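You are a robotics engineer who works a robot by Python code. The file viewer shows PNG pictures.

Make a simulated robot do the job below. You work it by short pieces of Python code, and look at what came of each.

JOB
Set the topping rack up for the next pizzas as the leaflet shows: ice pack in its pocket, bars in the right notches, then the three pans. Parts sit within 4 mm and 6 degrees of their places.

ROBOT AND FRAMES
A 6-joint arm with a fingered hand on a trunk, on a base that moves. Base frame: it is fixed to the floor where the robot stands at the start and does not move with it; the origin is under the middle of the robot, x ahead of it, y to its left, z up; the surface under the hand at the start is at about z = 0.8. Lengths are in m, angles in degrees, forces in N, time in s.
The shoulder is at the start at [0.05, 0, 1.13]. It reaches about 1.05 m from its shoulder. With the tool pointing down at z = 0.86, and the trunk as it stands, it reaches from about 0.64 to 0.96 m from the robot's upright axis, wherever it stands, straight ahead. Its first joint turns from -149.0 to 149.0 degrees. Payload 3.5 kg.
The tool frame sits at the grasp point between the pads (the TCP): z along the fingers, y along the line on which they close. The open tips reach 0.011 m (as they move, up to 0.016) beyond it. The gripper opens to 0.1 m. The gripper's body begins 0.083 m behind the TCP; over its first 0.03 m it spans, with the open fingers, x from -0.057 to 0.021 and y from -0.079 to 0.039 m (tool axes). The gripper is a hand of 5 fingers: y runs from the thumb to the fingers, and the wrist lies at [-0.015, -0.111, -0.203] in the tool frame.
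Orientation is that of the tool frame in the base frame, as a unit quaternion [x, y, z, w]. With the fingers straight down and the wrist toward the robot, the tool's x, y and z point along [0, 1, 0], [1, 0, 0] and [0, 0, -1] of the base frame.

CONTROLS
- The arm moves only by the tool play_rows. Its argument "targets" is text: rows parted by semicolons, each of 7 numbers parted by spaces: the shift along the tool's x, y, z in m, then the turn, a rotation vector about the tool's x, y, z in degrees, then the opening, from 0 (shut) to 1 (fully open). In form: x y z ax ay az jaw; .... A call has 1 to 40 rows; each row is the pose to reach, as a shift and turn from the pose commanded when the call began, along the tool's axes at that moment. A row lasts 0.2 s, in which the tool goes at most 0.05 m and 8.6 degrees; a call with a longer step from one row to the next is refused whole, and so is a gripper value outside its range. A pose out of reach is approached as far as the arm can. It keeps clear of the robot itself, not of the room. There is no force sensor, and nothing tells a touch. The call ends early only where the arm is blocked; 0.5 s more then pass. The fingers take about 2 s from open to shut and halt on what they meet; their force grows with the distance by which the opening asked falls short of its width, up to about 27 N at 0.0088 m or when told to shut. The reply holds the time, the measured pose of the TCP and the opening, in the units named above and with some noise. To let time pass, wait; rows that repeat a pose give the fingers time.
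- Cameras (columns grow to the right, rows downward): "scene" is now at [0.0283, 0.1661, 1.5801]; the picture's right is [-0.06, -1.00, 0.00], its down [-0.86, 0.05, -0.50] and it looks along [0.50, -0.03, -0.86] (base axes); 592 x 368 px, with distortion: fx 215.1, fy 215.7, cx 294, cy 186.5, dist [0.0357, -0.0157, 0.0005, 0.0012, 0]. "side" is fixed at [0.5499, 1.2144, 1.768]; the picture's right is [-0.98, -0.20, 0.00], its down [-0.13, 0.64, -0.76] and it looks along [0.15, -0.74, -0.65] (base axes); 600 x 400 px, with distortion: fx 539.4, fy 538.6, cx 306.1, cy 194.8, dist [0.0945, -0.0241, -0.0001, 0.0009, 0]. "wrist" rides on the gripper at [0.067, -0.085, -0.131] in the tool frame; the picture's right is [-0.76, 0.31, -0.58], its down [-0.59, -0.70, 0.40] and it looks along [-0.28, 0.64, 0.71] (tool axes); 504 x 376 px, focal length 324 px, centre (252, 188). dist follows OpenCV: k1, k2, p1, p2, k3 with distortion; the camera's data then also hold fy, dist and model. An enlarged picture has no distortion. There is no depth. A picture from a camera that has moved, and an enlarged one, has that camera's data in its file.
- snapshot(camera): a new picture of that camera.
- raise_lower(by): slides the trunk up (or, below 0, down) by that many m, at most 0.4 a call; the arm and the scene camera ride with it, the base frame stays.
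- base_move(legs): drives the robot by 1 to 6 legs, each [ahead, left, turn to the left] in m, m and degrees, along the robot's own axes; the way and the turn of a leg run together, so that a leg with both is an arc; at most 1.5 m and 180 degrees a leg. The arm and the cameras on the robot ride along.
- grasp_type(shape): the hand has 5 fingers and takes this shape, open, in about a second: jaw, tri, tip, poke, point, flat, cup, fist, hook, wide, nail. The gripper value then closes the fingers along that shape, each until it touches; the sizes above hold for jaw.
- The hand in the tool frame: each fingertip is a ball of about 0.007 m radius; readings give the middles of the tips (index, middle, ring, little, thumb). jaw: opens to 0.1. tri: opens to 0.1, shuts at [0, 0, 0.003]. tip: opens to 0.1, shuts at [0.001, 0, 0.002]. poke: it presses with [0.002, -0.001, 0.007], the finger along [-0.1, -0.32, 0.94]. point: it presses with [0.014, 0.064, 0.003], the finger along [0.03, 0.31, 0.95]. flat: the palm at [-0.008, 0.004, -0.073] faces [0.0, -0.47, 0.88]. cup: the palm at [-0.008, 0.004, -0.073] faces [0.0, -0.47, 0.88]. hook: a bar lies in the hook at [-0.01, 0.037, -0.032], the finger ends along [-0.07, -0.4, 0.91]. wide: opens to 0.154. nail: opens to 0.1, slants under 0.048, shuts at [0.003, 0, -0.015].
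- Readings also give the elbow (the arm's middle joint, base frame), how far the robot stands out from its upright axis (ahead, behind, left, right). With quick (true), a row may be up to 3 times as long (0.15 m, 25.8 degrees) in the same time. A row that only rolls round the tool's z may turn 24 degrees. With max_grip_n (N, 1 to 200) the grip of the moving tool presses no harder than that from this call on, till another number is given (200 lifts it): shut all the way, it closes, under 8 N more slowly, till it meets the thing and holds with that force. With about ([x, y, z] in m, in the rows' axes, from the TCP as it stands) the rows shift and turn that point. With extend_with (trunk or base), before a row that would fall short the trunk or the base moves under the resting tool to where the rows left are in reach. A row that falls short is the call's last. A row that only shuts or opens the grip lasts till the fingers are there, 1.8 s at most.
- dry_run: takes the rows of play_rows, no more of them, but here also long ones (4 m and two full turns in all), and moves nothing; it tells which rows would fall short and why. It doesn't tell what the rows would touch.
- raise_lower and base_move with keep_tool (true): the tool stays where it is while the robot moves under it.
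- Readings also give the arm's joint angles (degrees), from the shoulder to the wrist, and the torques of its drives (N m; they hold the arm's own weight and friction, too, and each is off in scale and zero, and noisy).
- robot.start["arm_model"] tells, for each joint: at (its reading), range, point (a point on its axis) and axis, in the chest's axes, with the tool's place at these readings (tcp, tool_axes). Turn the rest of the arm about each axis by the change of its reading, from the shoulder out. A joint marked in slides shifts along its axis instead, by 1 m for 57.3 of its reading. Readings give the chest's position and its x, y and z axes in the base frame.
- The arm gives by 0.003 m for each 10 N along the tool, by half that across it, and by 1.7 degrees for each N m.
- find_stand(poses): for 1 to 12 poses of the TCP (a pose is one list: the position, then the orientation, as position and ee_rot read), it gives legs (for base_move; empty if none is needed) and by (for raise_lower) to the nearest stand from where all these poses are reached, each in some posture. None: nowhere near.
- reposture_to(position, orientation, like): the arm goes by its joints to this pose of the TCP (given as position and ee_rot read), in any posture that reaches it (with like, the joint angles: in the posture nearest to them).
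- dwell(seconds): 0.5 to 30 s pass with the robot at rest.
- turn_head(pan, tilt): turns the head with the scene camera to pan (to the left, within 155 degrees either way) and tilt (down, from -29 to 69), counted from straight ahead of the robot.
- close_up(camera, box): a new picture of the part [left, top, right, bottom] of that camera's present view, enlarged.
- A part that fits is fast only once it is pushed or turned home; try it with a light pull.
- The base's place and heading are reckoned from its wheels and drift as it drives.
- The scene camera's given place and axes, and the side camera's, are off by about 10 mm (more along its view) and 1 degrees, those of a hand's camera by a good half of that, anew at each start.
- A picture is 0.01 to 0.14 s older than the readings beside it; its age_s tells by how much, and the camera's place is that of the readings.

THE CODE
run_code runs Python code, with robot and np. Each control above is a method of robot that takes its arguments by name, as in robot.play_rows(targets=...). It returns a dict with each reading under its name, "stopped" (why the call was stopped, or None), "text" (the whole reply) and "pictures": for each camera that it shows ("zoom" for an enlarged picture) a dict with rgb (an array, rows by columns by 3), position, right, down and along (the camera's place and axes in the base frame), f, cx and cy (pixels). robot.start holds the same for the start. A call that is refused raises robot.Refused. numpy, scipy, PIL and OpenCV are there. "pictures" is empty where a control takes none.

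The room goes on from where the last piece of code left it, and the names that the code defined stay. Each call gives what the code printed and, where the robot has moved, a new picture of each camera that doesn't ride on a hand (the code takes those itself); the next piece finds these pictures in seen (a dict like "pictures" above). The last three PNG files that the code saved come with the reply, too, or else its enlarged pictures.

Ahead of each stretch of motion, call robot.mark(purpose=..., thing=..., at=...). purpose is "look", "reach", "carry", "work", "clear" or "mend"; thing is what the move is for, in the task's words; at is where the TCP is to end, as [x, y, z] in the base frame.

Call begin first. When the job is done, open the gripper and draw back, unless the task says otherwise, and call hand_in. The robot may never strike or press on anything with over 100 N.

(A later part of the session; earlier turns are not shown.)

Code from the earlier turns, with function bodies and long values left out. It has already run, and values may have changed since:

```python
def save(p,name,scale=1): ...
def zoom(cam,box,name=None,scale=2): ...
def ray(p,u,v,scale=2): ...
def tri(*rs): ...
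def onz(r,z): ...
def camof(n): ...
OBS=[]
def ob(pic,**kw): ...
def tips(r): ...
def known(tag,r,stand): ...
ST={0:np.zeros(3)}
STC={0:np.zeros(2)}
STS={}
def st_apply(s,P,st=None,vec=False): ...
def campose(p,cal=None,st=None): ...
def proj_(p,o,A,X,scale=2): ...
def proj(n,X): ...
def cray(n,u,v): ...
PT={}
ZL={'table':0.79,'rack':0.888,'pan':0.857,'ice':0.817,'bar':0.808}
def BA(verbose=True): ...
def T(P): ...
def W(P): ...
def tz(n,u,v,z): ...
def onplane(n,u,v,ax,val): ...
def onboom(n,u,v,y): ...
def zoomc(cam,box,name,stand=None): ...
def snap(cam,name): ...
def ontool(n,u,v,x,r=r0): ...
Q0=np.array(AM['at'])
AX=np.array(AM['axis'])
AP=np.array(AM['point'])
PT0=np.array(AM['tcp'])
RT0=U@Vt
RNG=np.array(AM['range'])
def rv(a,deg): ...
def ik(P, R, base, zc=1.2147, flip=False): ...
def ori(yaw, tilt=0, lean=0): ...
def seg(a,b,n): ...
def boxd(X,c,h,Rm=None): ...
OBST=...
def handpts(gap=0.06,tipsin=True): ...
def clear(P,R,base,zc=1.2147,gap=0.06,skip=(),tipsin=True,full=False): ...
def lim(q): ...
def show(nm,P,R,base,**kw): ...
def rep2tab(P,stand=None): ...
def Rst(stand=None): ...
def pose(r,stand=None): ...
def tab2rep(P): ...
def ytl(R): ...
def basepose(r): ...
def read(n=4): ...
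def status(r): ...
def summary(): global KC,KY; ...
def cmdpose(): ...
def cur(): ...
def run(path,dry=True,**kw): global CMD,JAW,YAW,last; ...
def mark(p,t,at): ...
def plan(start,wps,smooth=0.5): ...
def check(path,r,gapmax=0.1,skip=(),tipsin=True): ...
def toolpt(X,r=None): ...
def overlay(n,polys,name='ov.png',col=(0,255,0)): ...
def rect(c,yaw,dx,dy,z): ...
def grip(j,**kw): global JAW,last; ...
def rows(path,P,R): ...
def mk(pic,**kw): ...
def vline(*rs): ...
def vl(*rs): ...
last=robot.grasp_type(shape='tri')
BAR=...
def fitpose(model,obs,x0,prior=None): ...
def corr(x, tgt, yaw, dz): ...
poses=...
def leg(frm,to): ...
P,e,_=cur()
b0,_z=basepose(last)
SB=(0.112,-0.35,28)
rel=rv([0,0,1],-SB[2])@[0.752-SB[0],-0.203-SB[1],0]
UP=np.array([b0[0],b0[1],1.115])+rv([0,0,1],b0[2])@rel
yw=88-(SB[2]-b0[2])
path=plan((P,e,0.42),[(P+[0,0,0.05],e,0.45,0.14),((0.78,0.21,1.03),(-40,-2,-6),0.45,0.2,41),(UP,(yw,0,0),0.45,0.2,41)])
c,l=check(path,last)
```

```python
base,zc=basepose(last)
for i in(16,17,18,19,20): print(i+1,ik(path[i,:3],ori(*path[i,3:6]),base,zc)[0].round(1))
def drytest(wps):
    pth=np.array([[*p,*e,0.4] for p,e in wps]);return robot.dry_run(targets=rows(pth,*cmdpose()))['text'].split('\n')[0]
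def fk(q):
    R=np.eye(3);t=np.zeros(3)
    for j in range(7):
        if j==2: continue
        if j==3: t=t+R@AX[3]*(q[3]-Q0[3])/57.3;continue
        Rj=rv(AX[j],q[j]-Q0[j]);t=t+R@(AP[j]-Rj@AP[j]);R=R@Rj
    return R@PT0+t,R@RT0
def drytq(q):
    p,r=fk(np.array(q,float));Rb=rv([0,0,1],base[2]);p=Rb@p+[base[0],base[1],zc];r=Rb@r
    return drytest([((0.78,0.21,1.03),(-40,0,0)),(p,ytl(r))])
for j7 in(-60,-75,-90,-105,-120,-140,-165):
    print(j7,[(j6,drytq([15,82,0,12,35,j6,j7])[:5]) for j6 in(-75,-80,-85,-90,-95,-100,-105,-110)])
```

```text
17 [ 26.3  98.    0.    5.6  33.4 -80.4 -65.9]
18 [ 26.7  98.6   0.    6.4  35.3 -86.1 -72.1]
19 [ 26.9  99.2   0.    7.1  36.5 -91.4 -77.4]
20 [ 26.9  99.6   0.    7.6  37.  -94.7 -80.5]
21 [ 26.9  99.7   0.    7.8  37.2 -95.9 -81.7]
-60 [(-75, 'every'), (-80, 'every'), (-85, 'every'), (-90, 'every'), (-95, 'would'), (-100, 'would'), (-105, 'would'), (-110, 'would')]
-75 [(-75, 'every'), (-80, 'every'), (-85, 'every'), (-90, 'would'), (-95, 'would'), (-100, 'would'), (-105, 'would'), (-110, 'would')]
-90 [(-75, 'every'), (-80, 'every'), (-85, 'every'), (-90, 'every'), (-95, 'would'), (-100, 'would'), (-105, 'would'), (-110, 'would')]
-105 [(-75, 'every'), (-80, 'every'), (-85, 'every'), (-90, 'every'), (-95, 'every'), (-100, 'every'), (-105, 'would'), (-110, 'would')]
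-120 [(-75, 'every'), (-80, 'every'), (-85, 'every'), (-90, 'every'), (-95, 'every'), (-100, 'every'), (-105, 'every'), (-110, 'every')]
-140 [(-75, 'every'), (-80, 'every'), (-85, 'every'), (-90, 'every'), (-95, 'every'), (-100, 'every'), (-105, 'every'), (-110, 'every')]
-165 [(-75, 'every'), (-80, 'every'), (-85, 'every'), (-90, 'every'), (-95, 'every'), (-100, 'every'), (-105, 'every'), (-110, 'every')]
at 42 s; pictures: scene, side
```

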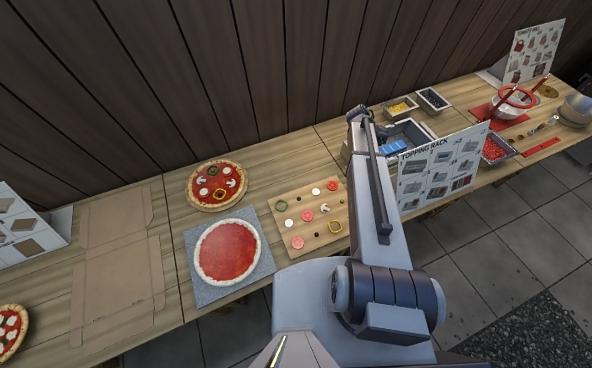

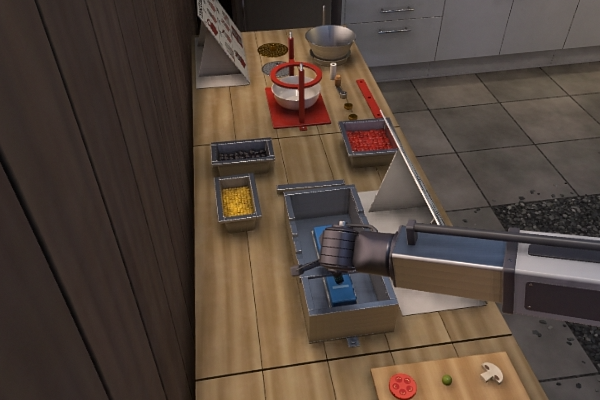

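```python
def lim(q):
    m=np.minimum(q-RNG[:,0],RNG[:,1]-q);m[2]=99;m[3]*=5
    return min(m.min(),q[5]+87+0.013*(q[6]+73)**2)
P,e,_=cur()
path=plan((P,e,0.42),[(P+[0,0,0.05],e,0.45,0.14),((0.78,0.21,1.03),(-45,-2,-6),0.45,0.2,41),(UP,(12,0,0),0.45,0.2,41)])
c,l=check(path,last);assert c>0.012 and l>1
assert run(path) is not None
zoomc('side',[275,215,405,315],'s20')
b0,_z=basepose(last);mid=(0.09,0.50,b0[2])
legs=[leg(b0,mid),leg(mid,SB)];print(legs)
mark('reach','second bar',[0.752,-0.203,0.816])
prevlast=last;last=robot.base_move(legs=legs);print(last['text'])
ST[2]=ST[1].copy();STC[2]=np.array(last['robot x, y, heading'][:2]);STS[2]=np.array([0.02,0.02,0.03]);CUR=2;CMD=None;YAW=60
status(last);known('f4',last,2)
snap('wrist','w16')
```

```text
18 rows; lim (np.float64(8.8), 17, array([ 26. , 100.6,   0. ,   4.8,  31.5, -80.9, -58.6])) [('hand-rackF', 50, 0), ('hand-rackN', 50, 0), ('hand-rackL', 51, 0), ('boom-leaf', 107, 0)]
t 46.9 stopped None TCP [0.7427 0.244  1.114 ] ytl [11.86 -0.2   0.11] gap 0.0436 q [26.2, 100.4, 0.0, 4.9, 31.7, -80.8, -58.6] tq [0.93, 16.72, 2.25, 6.64, 0.62, 0.33, 0.05] base [  0.2109   0.6313 -20.9435] 1.2138
error [ 0.181  -1.3421 -1.    ]
[[-0.066, -0.1659, 0.0], [-0.0313, -0.8761, 48.94]]
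time: 53.1
position: [0.7769, 0.0798, 1.1137]
ee_rot: [0.069, 0.998, 0.001, -0.001]
finger_gap: 0.0436
shape: tri
fingertips: [[0.0088, 0.0286, 0.0035], [-0.0094, 0.0286, 0.0039], [-0.0232, -0.017, -0.0407], [-0.0334, -0.0162, -0.049], [-0.0003, -0.0299, 0.0033]]
joint angles: [26.2, 100.5, 0.0, 4.9, 31.7, -80.8, -58.6]
joint torques: [1.1, 17.11, 2.39, 6.25, 0.57, 0.35, 0.01]
elbow: [0.6881, -0.0733, 1.3017]
trunk travel left (down, up): [-0.709, 0.001]
robot x, y, heading: [0.2324, -0.2906, 49.2]
stands out: [0.694, 0.331, 0.31, 0.31]
chest position: [0.2324, -0.2883, 1.213]
chest axes: [[0.6531, 0.7572, 0.0007], [-0.7572, 0.6531, -0.0005], [-0.0009, -0.0002, 1.0]]
head pan, tilt: [-3.2, 59.9]
cut short: leg 2
t 53.1 stopped None TCP [ 0.7539 -0.2111  1.1137] ytl [60.83 -0.11  0.12] gap 0.0436 q [26.2, 100.5, 0.0, 4.9, 31.7, -80.8, -58.6] tq [1.1, 17.11, 2.39, 6.25, 0.57, 0.35, 0.01] base [ 0.1129 -0.3566 27.9573] 1.213
at 53 s; pictures: scene, side, s20.png, w16.png
```

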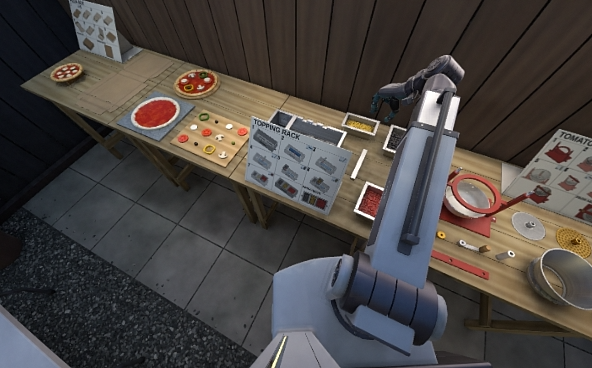

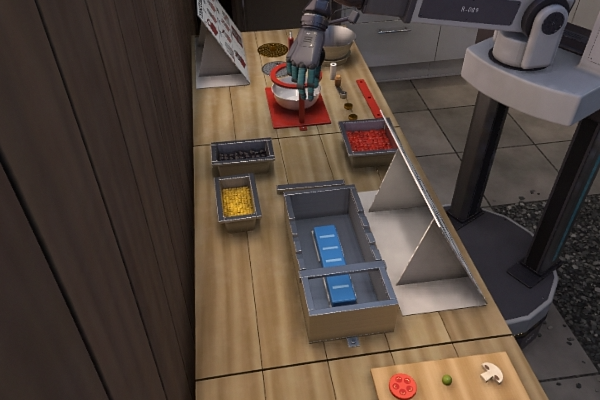

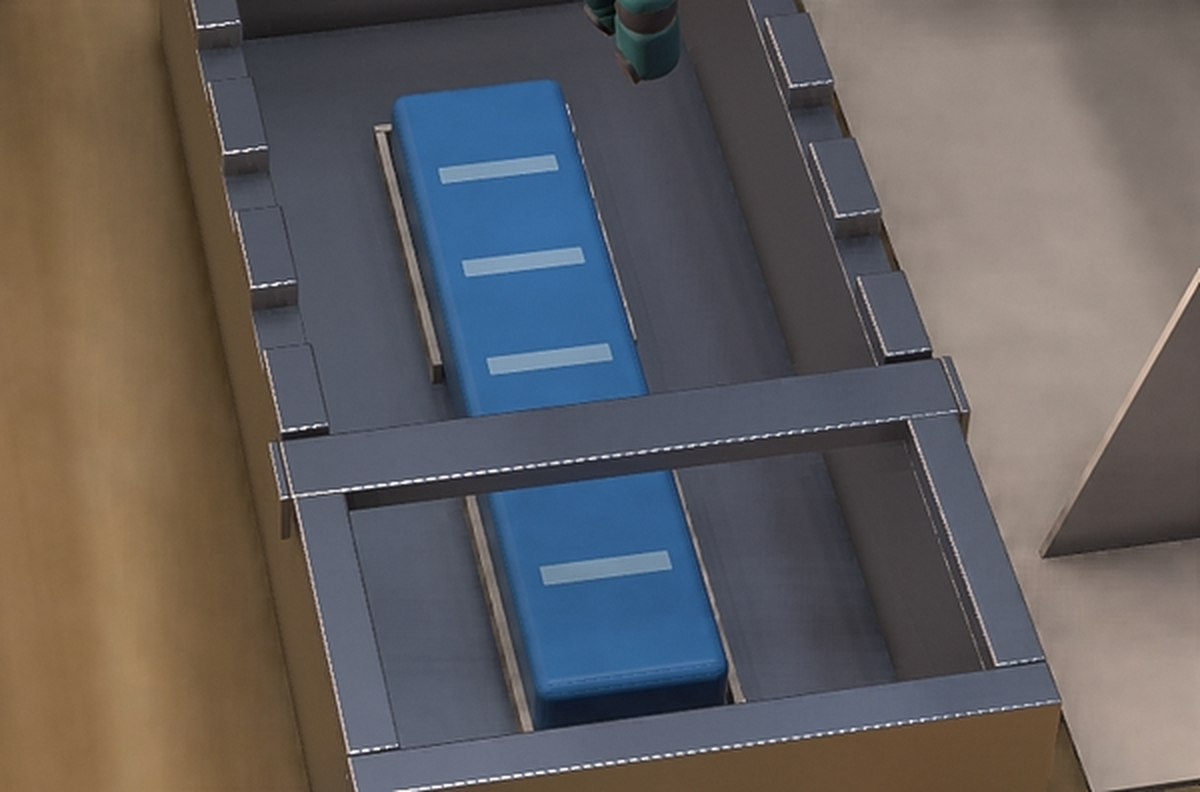

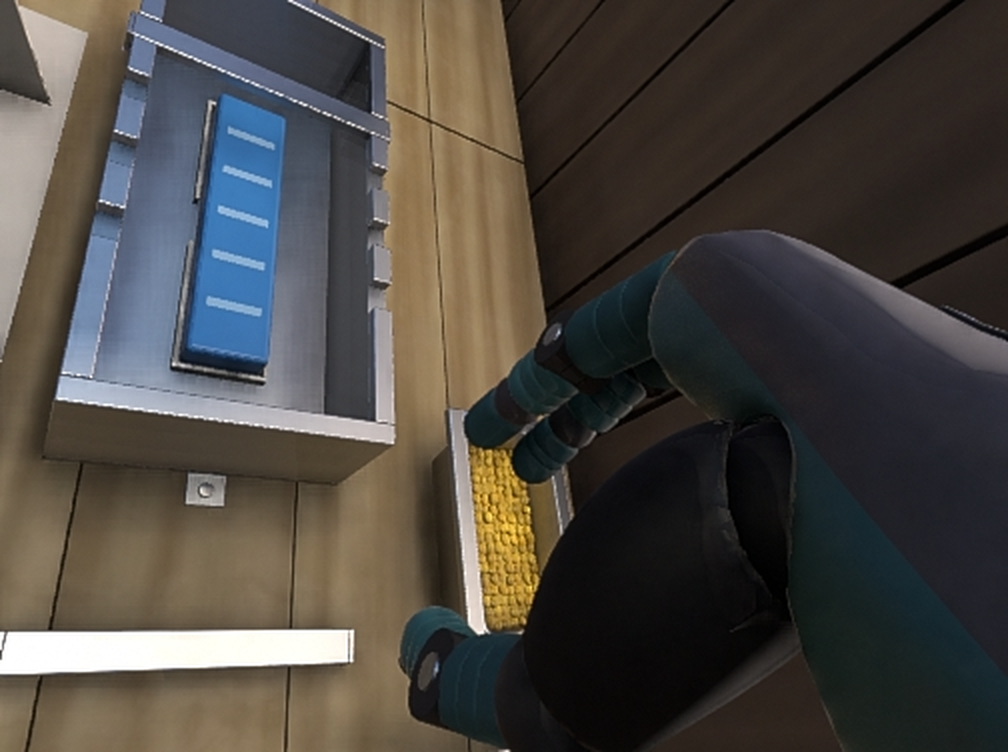

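```python
zoomc('scene',[265,100,425,205],'c18');zoomc('scene',[290,190,420,280],'c19');zoomc('side',[400,170,600,360],'s21')
```

```text
at 53 s; pictures: c18.png, c19.png, s21.png
```

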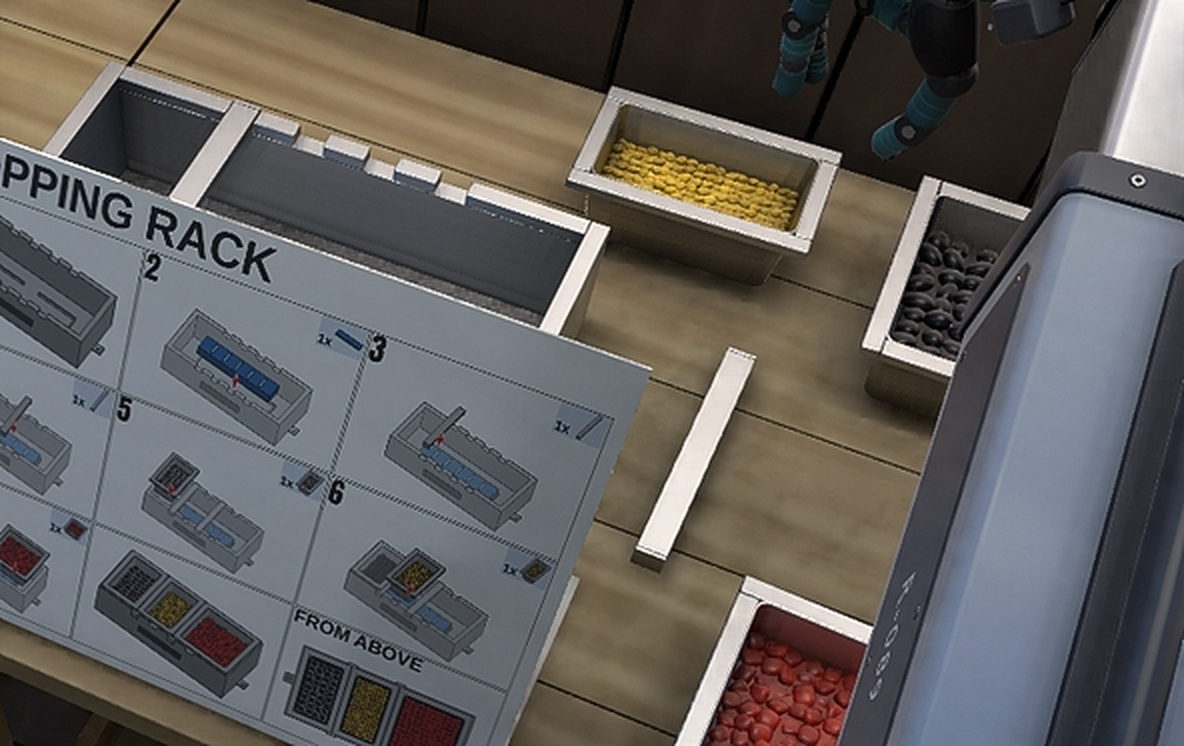

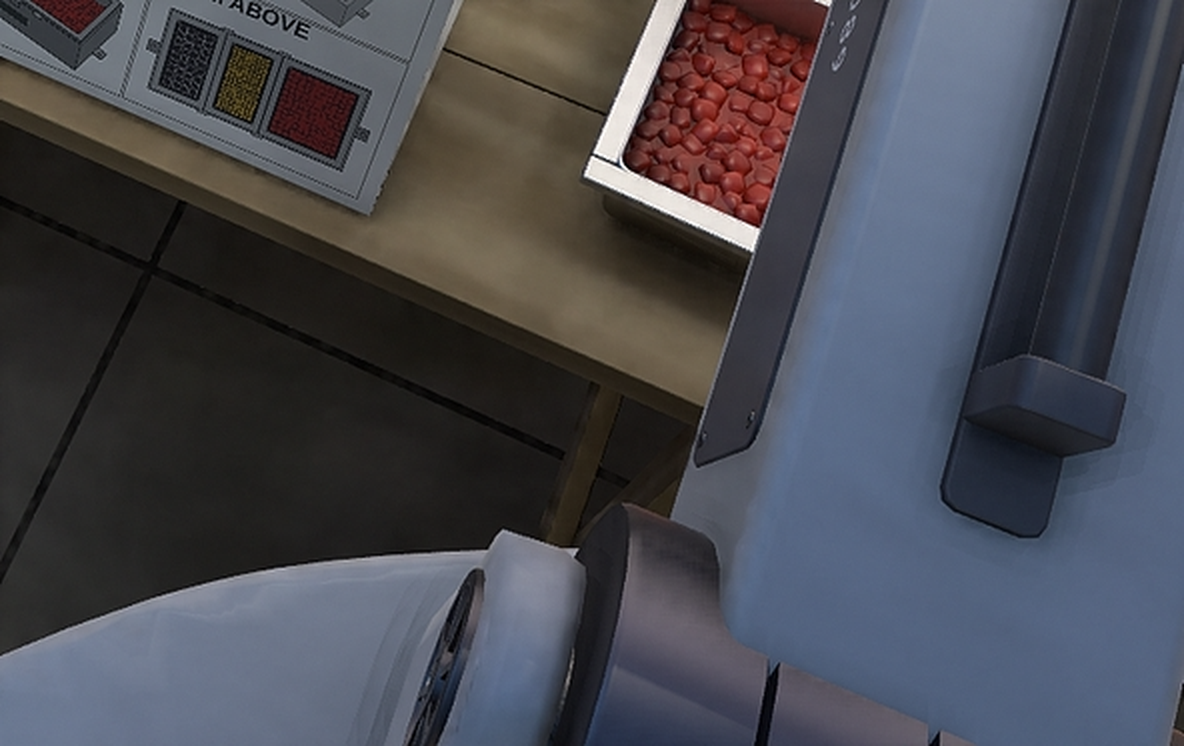

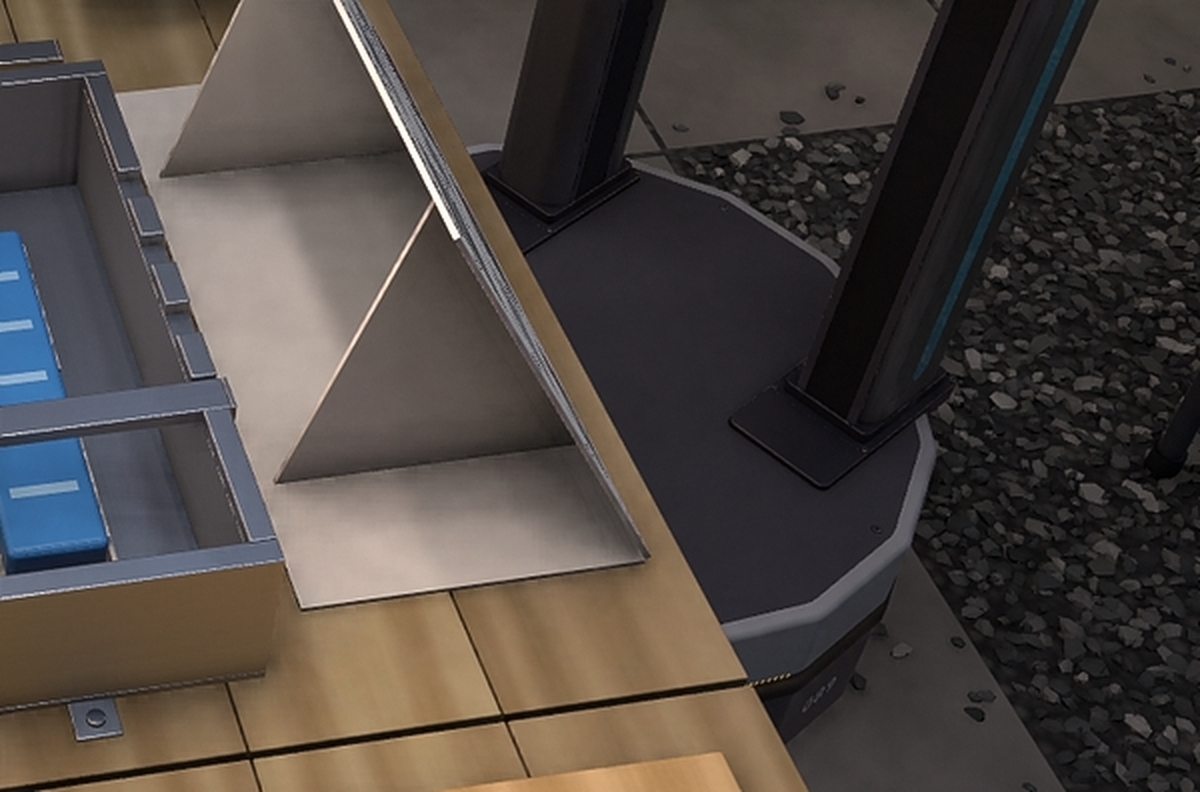

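```python
ob('c18',kFL=(111,62),kFR=(610,228),cFL=(611,86),cFR=(843,153),cNR=(808,246),cNL=(566,177),oFL=(925,176),oNL=(862,342),b2FL=(729,347),b2FR=(756,355),b2NL=(636,550),b2NR=(665,559),rFL=(746,576),lTR=(651,369),n2L=(300,125),n2R=(331,135),n3L=(371,148),n3R=(403,159),n4L=(443,172),n4R=(474,183))
ob('c19',rNL=(583,175))
ob('w16',kNR=(53,397,2),kFR=(394,443,2),b2FL=(354,630,2),b2FR=(354,662,2),n4R=(391,309,2),kFL=(385,38,2),cNL=(448,409,2),T7=(431,121,2))
s,idx,off=BA();summary();status(last)
b,_=basepose(last);print('to leg',np.hypot(0.468-b[0],max(0,abs(b[1]+0.455)-0.058))-0.31)
print('thing on gravel',tz('s21',1165,470,0))
print('bar1',[tz('s20',*uv,ZL['rack']) for uv in[(270,441),(280,499),(950,356),(970,410)]])
```

```text
resid h2.png f0t [  3.3 -10.1]
  resid s9.png f1i [-7.7 10.3]
  resid c8.png T3 [-4.7  1.1]
  resid w3.png b1NLb [-6.7 -2.4]
  resid c10.png b2FR [-4.1 -0.5]
  resid w8.png b1NL [ 2.7 -7.8]
  resid w8.png f3i [ 2.7 -6.8]
  resid c18.png cNR [-1.4  6.8]
  resid c18.png oNL [-0.6  3.6]
cost 116.62504005618129 424
scene [-0.1554 -0.4075 -6.1101] [-0.1835 -0.571  -0.4213]
side [-3.487  -1.3268 -6.0893] [0.0459 0.0568 0.0486]
wrist [ 7.164  -5.1946  2.3252] [-0.0174 -0.15   -0.1138]
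{0: (array([0., 0.]), np.float64(0.0)), 1: (array([ 2.9582, -2.8618]), np.float64(-0.030792259517523606)), 2: (array([-0.5177,  4.5443]), np.float64(0.2279728050020029))} {'table': np.float64(0.8010406342707803), 'rack': np.float64(0.8952026666296807), 'pan': np.float64(0.8652206773062521), 'ice': np.float64(0.828533276622367), 'bar': np.float64(0.8173382402287146), 'rail': np.float64(0.8134643582541916)}
rack centre [0.7507 0.0987 0.8952] yaw -0.11655144995151143 L 0.3833325775450796 W 0.18188463767986046
notches [np.float64(0.17941555588569683), np.float64(0.12533130362837505), np.float64(0.07140693869885564), np.float64(0.017433405262819984)]
pocket [array([0.7821, 0.2228, 0.8134]), array([0.7191, 0.2227, 0.8135]), array([ 0.782 , -0.026 ,  0.8135]), array([ 0.7187, -0.0263,  0.8134])]
ice [0.9345 0.1866 0.8285] yaw 3.78 3.7 dY 0.1666 dX 0.0367
b1 [1.0119 0.1156 0.8173] yaw 1.48 0.36 dY 0.19 dX 0.0201
b2 [ 0.7521 -0.2032  0.8173] yaw -2.56 -1.81 dY 0.0197 dX 0.1903
o [ 0.929  -0.3289  0.8652] yaw -0.58 -0.5 dY 0.1053 dX 0.1749
c [ 0.9584 -0.1319  0.8652] yaw 1.44 1.14 dY 0.1751 dX 0.1058
r [ 0.5509 -0.3415  0.8653] yaw -2.16 -2.15 dY 0.1744 dX 0.16
t 53.1 stopped None TCP [ 0.7536 -0.2002  1.1137] ytl [61.07 -0.11  0.12] gap 0.0436 q [26.2, 100.5, 0.0, 4.9, 31.7, -80.8, -58.6] tq [1.1, 17.11, 2.39, 6.25, 0.57, 0.35, 0.01] base [ 0.1133 -0.3485 28.202 ] 1.213
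to leg 0.04802209550954761
thing on gravel [-0.553  -0.3296  0.    ]
bar1 [array([0.8452, 0.1705, 0.8952]), array([0.8458, 0.1911, 0.8952]), array([0.6555, 0.171 , 0.8952]), array([0.6556, 0.191 , 0.8952])]
at 53 s; pictures: none, as the robot has not moved
```

```python
OBST['rackF'][0][0]=0.8346;OBST['rackN'][0][0]=0.6668
bc=np.mean([T(PT[k]) for k in('b2FL','b2FR','b2NL','b2NR')],0)
G=np.array([bc[0],bc[1]+0.001,0.8172]);E=(88.2,0,0)
path=plan(cur(),[(G+[0,0,0.16],(72,0,0),0.44,0.2),(G+[0,0,0.04],E,0.44,0.16),(G,E,0.44,0.06)])
c,l=check(path,last);assert c>0.012 and l>1
mark('reach','second bar',G)
run(path);known('f5',last,2);print([rep2tab(t) for t in tips(last)])
snap('wrist','w17');zoomc('side',[265,155,355,210],'s22');zoomc('scene',[330,135,400,195],'c20')
```

```text
13 rows; lim (np.float64(8.8), 1, array([ 26.4,  97.2,   0. ,   4.8,  32.8, -79.6, -62.8])) [('hand-rackR', 54, 8), ('hand-rackF', 63, 9), ('hand-rackN', 87, 9), ('hand-leaf', 111, 4)]
t 56.0 stopped None TCP [ 0.7521 -0.2033  0.8174] ytl [88.21  0.04 -0.23] gap 0.0436 q [27.1, 72.2, 0.0, 8.9, 38.7, -74.0, -98.9] tq [0.87, 17.7, 2.4, -8.15, 0.68, -0.18, 0.02] base [ 0.1135 -0.3487 28.1815] 1.213
error [-0.0389 -1.0268  0.2   ]
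[array([ 0.7442, -0.1744,  0.8138]), array([ 0.7624, -0.175 ,  0.8135]), array([ 0.7746, -0.2209,  0.8582]), array([ 0.7848, -0.2205,  0.8665]), array([ 0.7515, -0.2332,  0.8141])]
at 56 s; pictures: scene, side, w17.png, s22.png, c20.png
```

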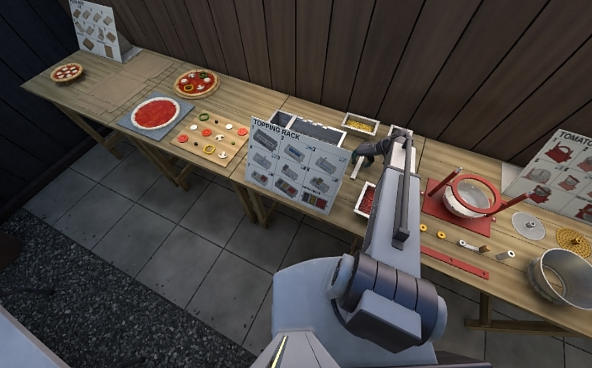

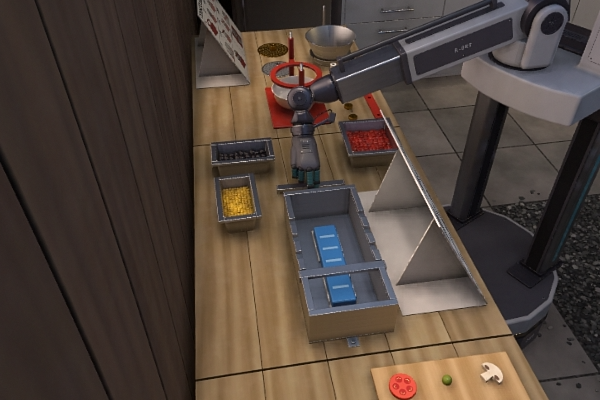

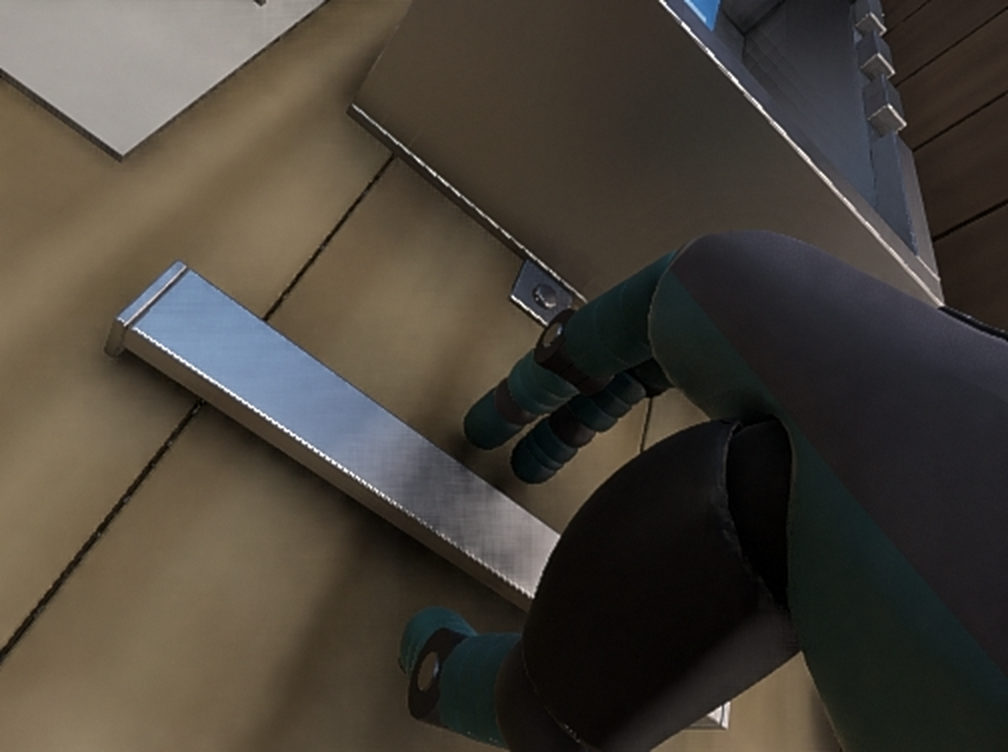

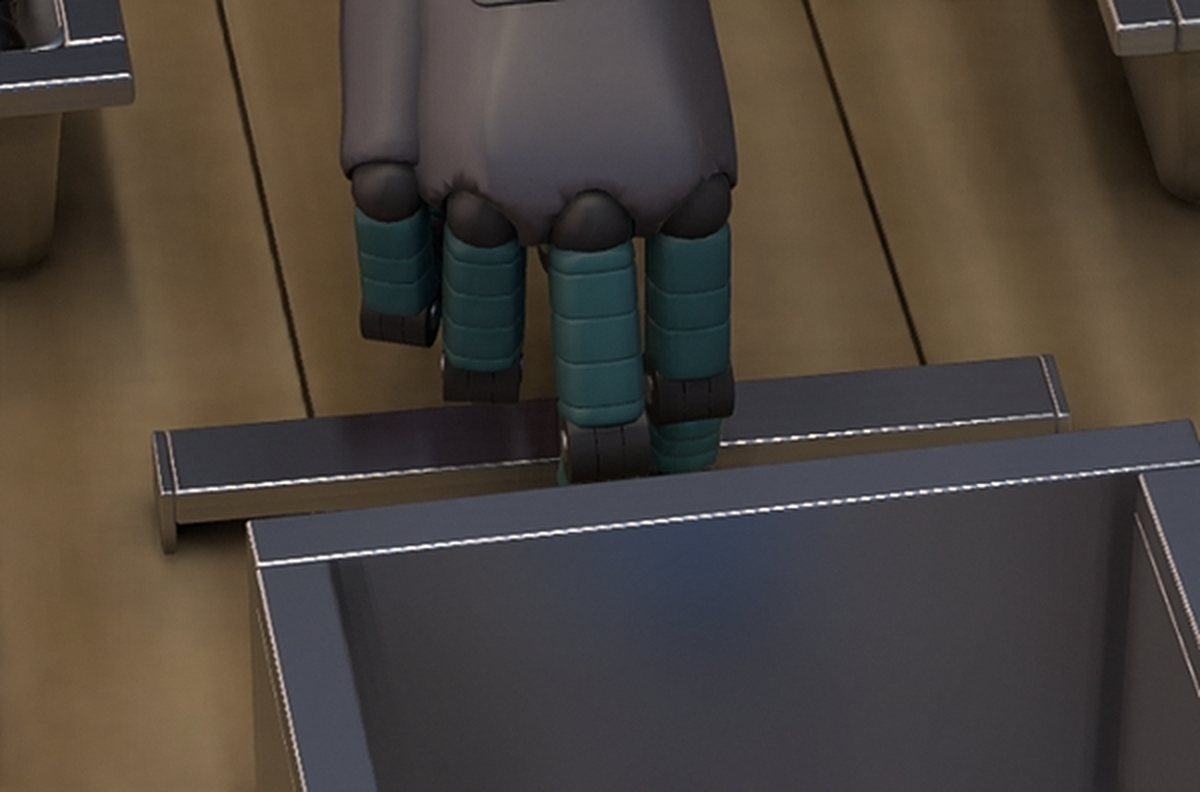

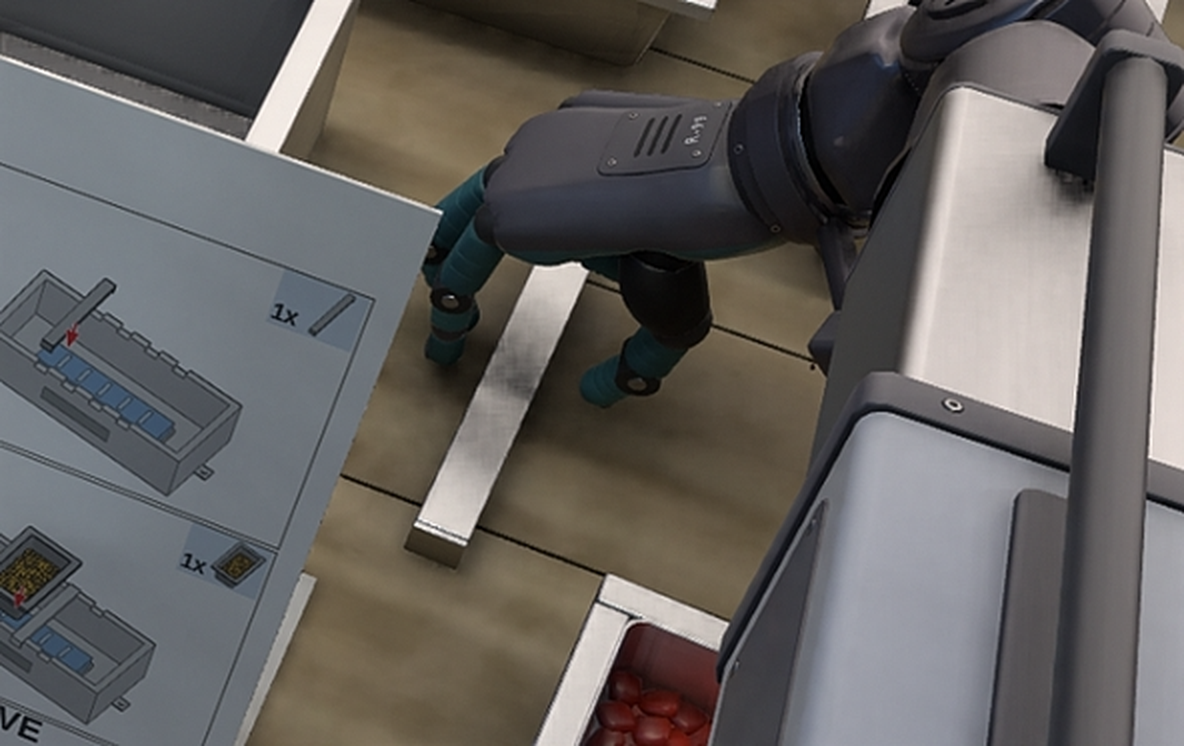

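```python
ob('w17',b2NL=(179,260,3),b2NR=(116,319,3),b2FR=(729,727,3),kFR=(944,303,3))
ob('c20',f5i=(444,345,3),f5t=(600,386,3),b2NL=(413,524,2),b2NR=(466,545,2),rFL=(605,573,2),lTR=(442,212,2))
s,idx,off=BA(False);print(ST[2]);P,R=pose(last);bc=np.mean([T(PT[k]) for k in('b2FL','b2FR','b2NL','b2NR')],0);print(bc-P)
assert np.abs((bc-P)[:2]).max()<0.003
grip(0,max_grip_n=20)
assert 0.010<last['finger_gap']<0.022
ft=np.array(last['fingertips']);yo=((ft[0,1]+ft[1,1])/2+ft[4,1])/2;print(yo)
P,e,_=cur()
H=np.array([0.7505-(bc-P)[0],0.0714-yo,0.917]);E2=(89.9,0,0)
path=plan((P,e,0),[(P+[0,0,0.03],e,0,0.07),(P+[0,0.02,0.13],e,0,0.17),((0.751,0.03,0.955),E2,0,0.2),(H+[0,0,0.02],E2,0,0.12),(H,E2,0,0.06)])
path[:,6]=0.2;c,l=check(path,last);path[:,6]=0
assert c>0.012 and l>0.5
mark('carry','second bar',H)
run(path);print(last['fingertips'])
snap('wrist','w18');zoomc('side',[280,200,385,265],'s23');zoomc('scene',[285,105,345,145],'c21')
```

```text
[-0.0002  0.0043  0.0039]
[0.0001 0.0003 0.0002]
t 57.7 stopped None TCP [ 0.7527 -0.2036  0.8173] ytl [88.2   0.04 -0.23] gap 0.0183 q [27.1, 72.2, 0.0, 8.9, 38.7, -74.0, -98.9] tq [1.04, 17.67, 2.34, -7.92, 0.8, -0.32, 0.04] base [ 0.1137 -0.3491 28.1766] 1.213
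[[0.0081, 0.0125, 0.0036], [-0.0086, 0.012, 0.0029], [-0.0227, -0.0173, -0.043], [-0.0328, -0.0156, -0.0513], [0.0002, -0.0189, 0.0031]]
-0.003325
17 rows; lim (np.float64(9.2), 6, array([ 23.1,  83.7,   0. ,   7.5,  37.3, -80.9, -88.5])) [('boom-leaf', 39, 16), ('hand-rackF', 41, 16), ('hand-rackR', 44, 8), ('hand-leaf', 63, 15)]
t 62.1 stopped None TCP [0.7494 0.0734 0.9166] ytl [89.71  0.13 -0.09] gap 0.012 q [2.7, 82.0, 0.0, 11.4, 35.6, -68.3, -73.8] tq [1.18, 20.56, 2.27, -2.77, 0.72, 0.04, 0.01] base [ 0.1129 -0.3501 28.1766] 1.2135
error [-1.058  -1.3401 -0.4   ]
[[0.0093, 0.0111, 0.003], [-0.0086, 0.012, 0.0029], [-0.0232, -0.0194, -0.0544], [-0.0323, -0.0172, -0.0631], [0.0003, -0.0178, 0.0031]]
at 62 s; pictures: scene, side, w18.png, s23.png, c21.png
```

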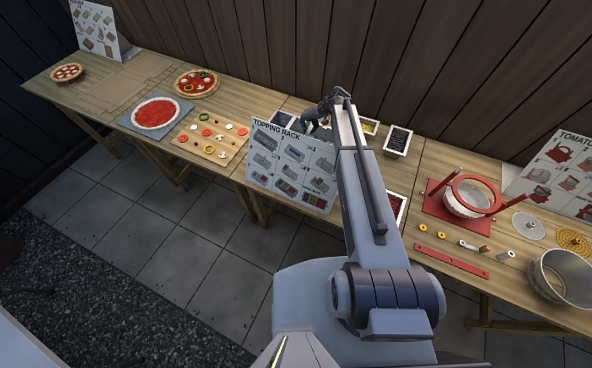

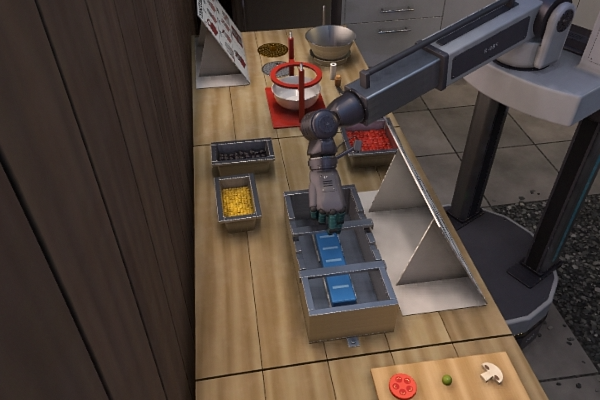

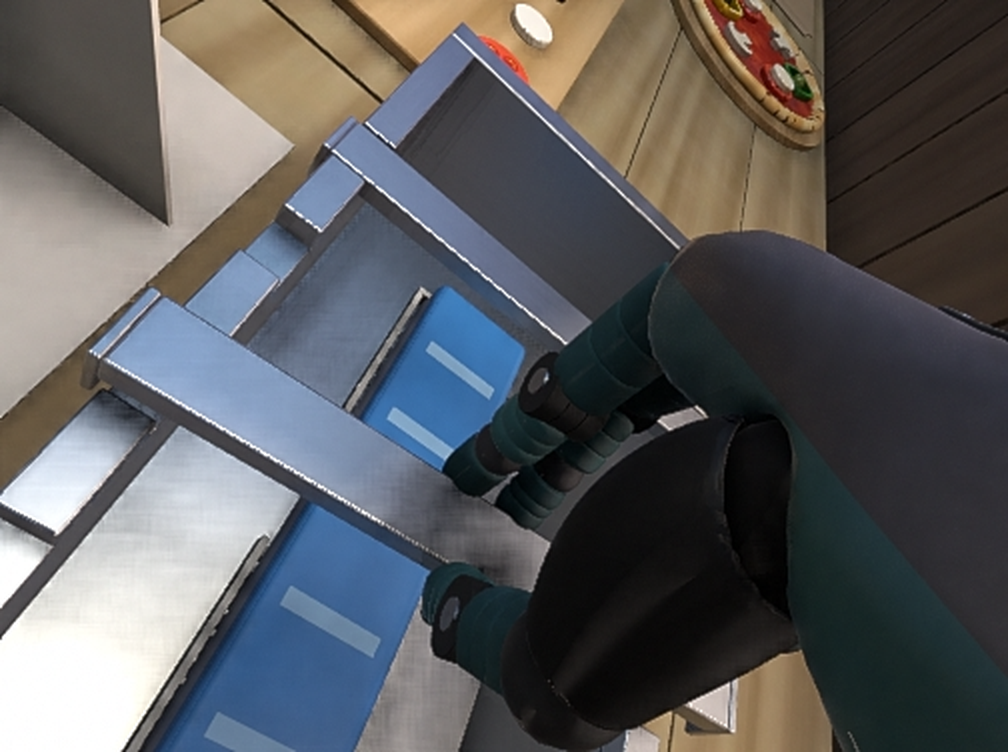

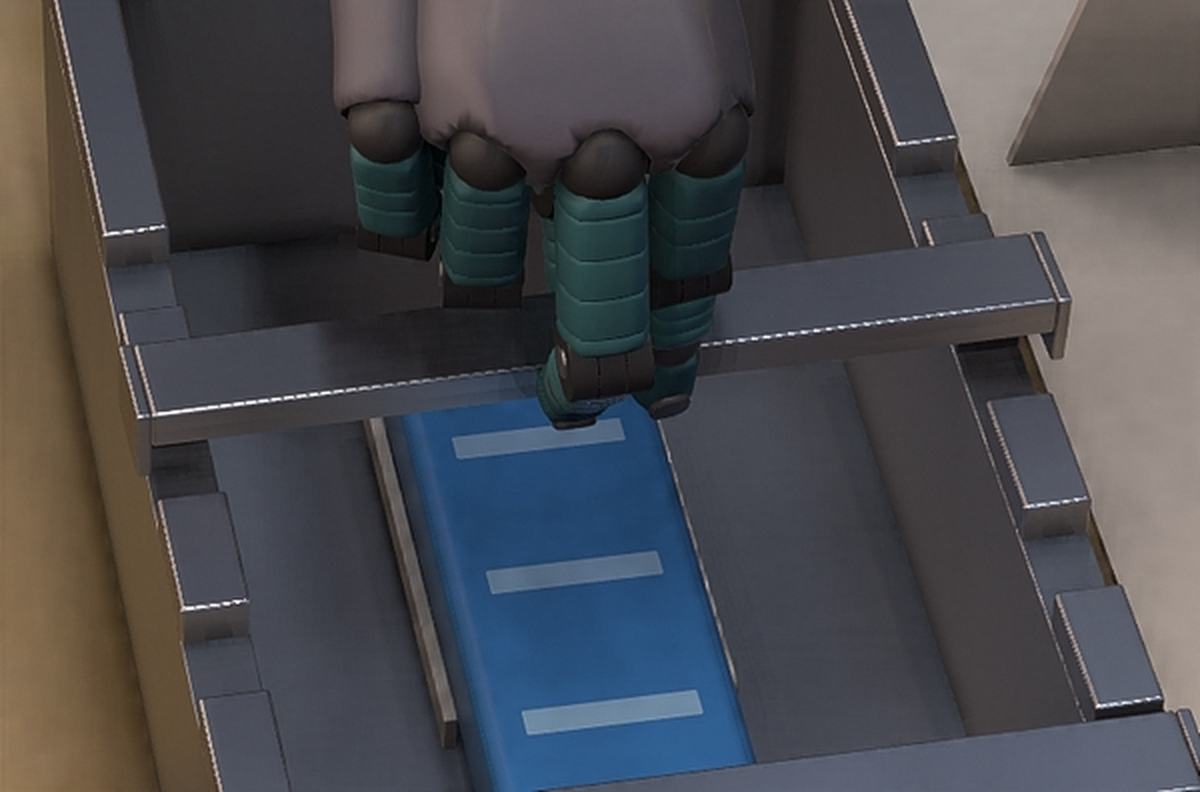

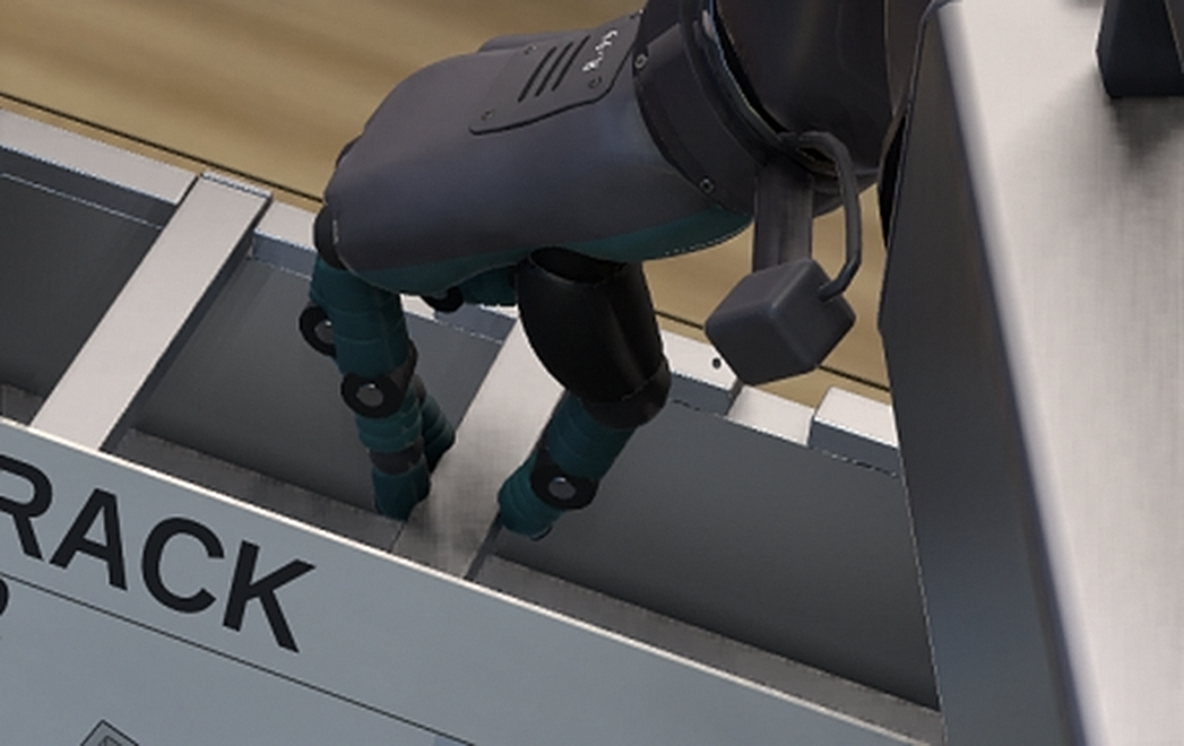

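```python
ob('w18',kNL=(464,22,3),m3Lo=(241,250,3),m4Lo=(-3,500,6),m4Li=(55,536,3),m3Li=(280,280,3))
s,idx,off=BA(False);print(ST[2]);summary()
o=mk('s23',FR=(121,347),FL=(136,418),FLb=(141,476),NR=(1043,232),NL=(1072,299),NLb=(1062,359))+mk('w18',NL=(152,288),NR=(90,351),NRb=(80,386),FR=(736,735))
xb=fitpose(BAR,o,[0.75,0.07,0.917,0,0,0])
for n,k,uv in[('w18','m3Lo',(241,250)),('s23','n3L',(158,499)),('s23','m3Lo',(1049,393))]: print(k,tz(n,*uv,ZL['rack']),T(PT[k]))
```

```text
[0.0011 0.0042 0.0047]
rack centre [0.7526 0.0994 0.8952] yaw -0.2737861613949165 L 0.3840527122043998 W 0.1820770846929673
notches [np.float64(0.1800678508687939), np.float64(0.12590517273707566), np.float64(0.07190729478428433), np.float64(0.017839815506504816)]
pocket [array([0.7844, 0.2237, 0.8132]), array([0.7214, 0.2238, 0.8132]), array([ 0.7836, -0.0256,  0.8133]), array([ 0.7202, -0.0257,  0.8132])]
ice [0.9368 0.1869 0.8284] yaw 3.65 3.56 dY 0.1668 dX 0.0368
b1 [1.0141 0.1156 0.8171] yaw 1.35 0.23 dY 0.1903 dX 0.0202
b2 [ 0.7533 -0.2032  0.8171] yaw -2.53 -1.93 dY 0.02 dX 0.1904
o [ 0.93   -0.3293  0.865 ] yaw -0.72 -0.63 dY 0.1054 dX 0.1752
c [ 0.96   -0.1321  0.865 ] yaw 1.31 1.02 dY 0.1754 dX 0.1059
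r [ 0.5514 -0.3412  0.865 ] yaw -2.3 -2.25 dY 0.1747 dX 0.1601
pose [ 0.7524  0.0704  0.9159  1.631  -1.1888 -1.4767] sd [0.0002 0.0002 0.0002 0.1237 0.1545 1.2662] res [ 0.1 -0.3  1.2 -0.1 -1.  -0.7 -0.6  0.1 -1.   0.7 -0.4 -0.9  0.   0.2 -0.3  0.   0.4 -0.7 -1.  -0.7]
m3Lo [0.6618 0.1142 0.8952] [0.6618 0.0857 0.8956]
n3L [0.8438 0.0838 0.8952] [0.8437 0.0838 0.8951]
m3Lo [0.6618 0.0846 0.8952] [0.6618 0.0857 0.8956]
at 62 s; pictures: none, as the robot has not moved
```

```python
OBS[:]=[x for x in OBS if not(x[0]=='w18.png' and x[1] in('m3Lo','m3Li'))]
ob('w18',m2Ro=(241,250,3))
s,idx,off=BA();summary()
xb=fitpose(BAR,o,[0.75,0.07,0.917,0,0,0])
for n,k,uv in[('w18','m2Ro',(241,250)),('s23','n3L',(158,499)),('s23','m3Lo',(1049,393))]: print(k,tz(n,*uv,ZL['rack']),T(PT[k]))
print([T(PT[k]) for k in('n3L','n3R','m3Lo','m3Ro')])
```

```text
resid h2.png f0t [ 4.2 -9.5]
  resid s9.png f1i [-7.3 10. ]
  resid c8.png n4L [3.3 0.1]
  resid c8.png T3 [-4.4  1.3]
  resid c10.png b2FR [-4.1 -0.8]
  resid w8.png b1NL [ 3.1 -7.9]
  resid w8.png f3i [ 2.7 -6.9]
  resid c18.png cNR [-1.4  6.9]
  resid c18.png oNL [-0.8  3.7]
cost 123.5600803881405 452
scene [-1.1697 -1.1955 -5.8922] [-0.1965 -0.5392 -0.3532]
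side [-5.6914 -1.3053 -5.9135] [0.0493 0.1192 0.1014]
wrist [ 7.1408 -5.1958  2.3244] [-0.031  -0.1323 -0.0445]
{0: (array([0., 0.]), np.float64(0.0)), 1: (array([ 4.1104, -2.3587]), np.float64(-0.06450740607196398)), 2: (array([0.2761, 4.1158]), np.float64(0.24155039220186486))} {'table': np.float64(0.8011376990567256), 'rack': np.float64(0.8952995059513694), 'pan': np.float64(0.8652471609643546), 'ice': np.float64(0.8286113665394635), 'bar': np.float64(0.8174081749811822), 'rail': np.float64(0.8135677772308778)}
rack centre [0.7517 0.0986 0.8953] yaw -0.21404898436105754 L 0.38334531959712703 W 0.18183513954254504
notches [np.float64(0.1791762947751941), np.float64(0.12510039473740675), np.float64(0.07118299959193407), np.float64(0.017207883549195675)]
pocket [array([0.7833, 0.2227, 0.8135]), array([0.7204, 0.2228, 0.8136]), array([ 0.7828, -0.0261,  0.8136]), array([ 0.7195, -0.0263,  0.8135])]
ice [0.9355 0.1862 0.8286] yaw 3.7 3.61 dY 0.1666 dX 0.0367
b1 [1.0129 0.1151 0.8174] yaw 1.4 0.27 dY 0.19 dX 0.0201
b2 [ 0.7527 -0.2034  0.8174] yaw -2.56 -1.9 dY 0.02 dX 0.1901
o [ 0.9293 -0.3292  0.8653] yaw -0.66 -0.58 dY 0.1053 dX 0.1749
c [ 0.959  -0.1323  0.8652] yaw 1.36 1.07 dY 0.175 dX 0.1058
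r [ 0.5512 -0.3414  0.8653] yaw -2.23 -2.21 dY 0.1744 dX 0.1599
pose [ 0.7518  0.0702  0.9166  1.696  -1.1601 -0.8011] sd [0.0002 0.0002 0.0002 0.1232 0.1541 1.2586] res [-0.4  0.2  0.7  0.2 -1.5 -0.2 -0.5  0.3 -0.8  0.7 -0.1 -0.7 -0.4 -0.3 -1.  -0.  -0.  -1.   0.  -0.2]
m2Ro [0.6613 0.1142 0.8953] [0.6611 0.114  0.8953]
n3L [0.8428 0.083  0.8953] [0.8427 0.0831 0.8952]
m3Lo [0.661  0.0835 0.8953] [0.6606 0.0835 0.8953]
[array([0.8427, 0.0831, 0.8952]), array([0.8425, 0.0593, 0.8952]), array([0.6606, 0.0835, 0.8953]), array([0.6605, 0.0594, 0.8953])]
at 62 s; pictures: none, as the robot has not moved
```

```python
G,E=corr(xb,(0.7516,0.0713),-0.1,-0.007)
mark('carry','second bar',G+[0,0,-0.014])
run(plan(cur(),[(G,E,0,0.02,8)],0.3),dry=False);print(last['fingertips'])
snap('wrist','w19');zoomc('side',[280,200,385,265],'s24')
```

```text
t 63.1 stopped None TCP [0.7503 0.0747 0.9108] ytl [88.33  0.15 -0.21] gap 0.012 q [2.6, 81.5, 0.0, 11.3, 35.4, -66.9, -72.8] tq [0.65, 19.78, 2.48, -3.06, 0.75, 0.21, 0.08] base [ 0.1133 -0.3504 28.1951] 1.2135
error [-0.2729 -1.0562  0.8   ]
[[0.0093, 0.0111, 0.003], [-0.0086, 0.012, 0.0029], [-0.0232, -0.0194, -0.0544], [-0.0323, -0.0172, -0.0631], [0.0003, -0.0178, 0.0031]]
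at 63 s; pictures: scene, side, w19.png, s24.png
```

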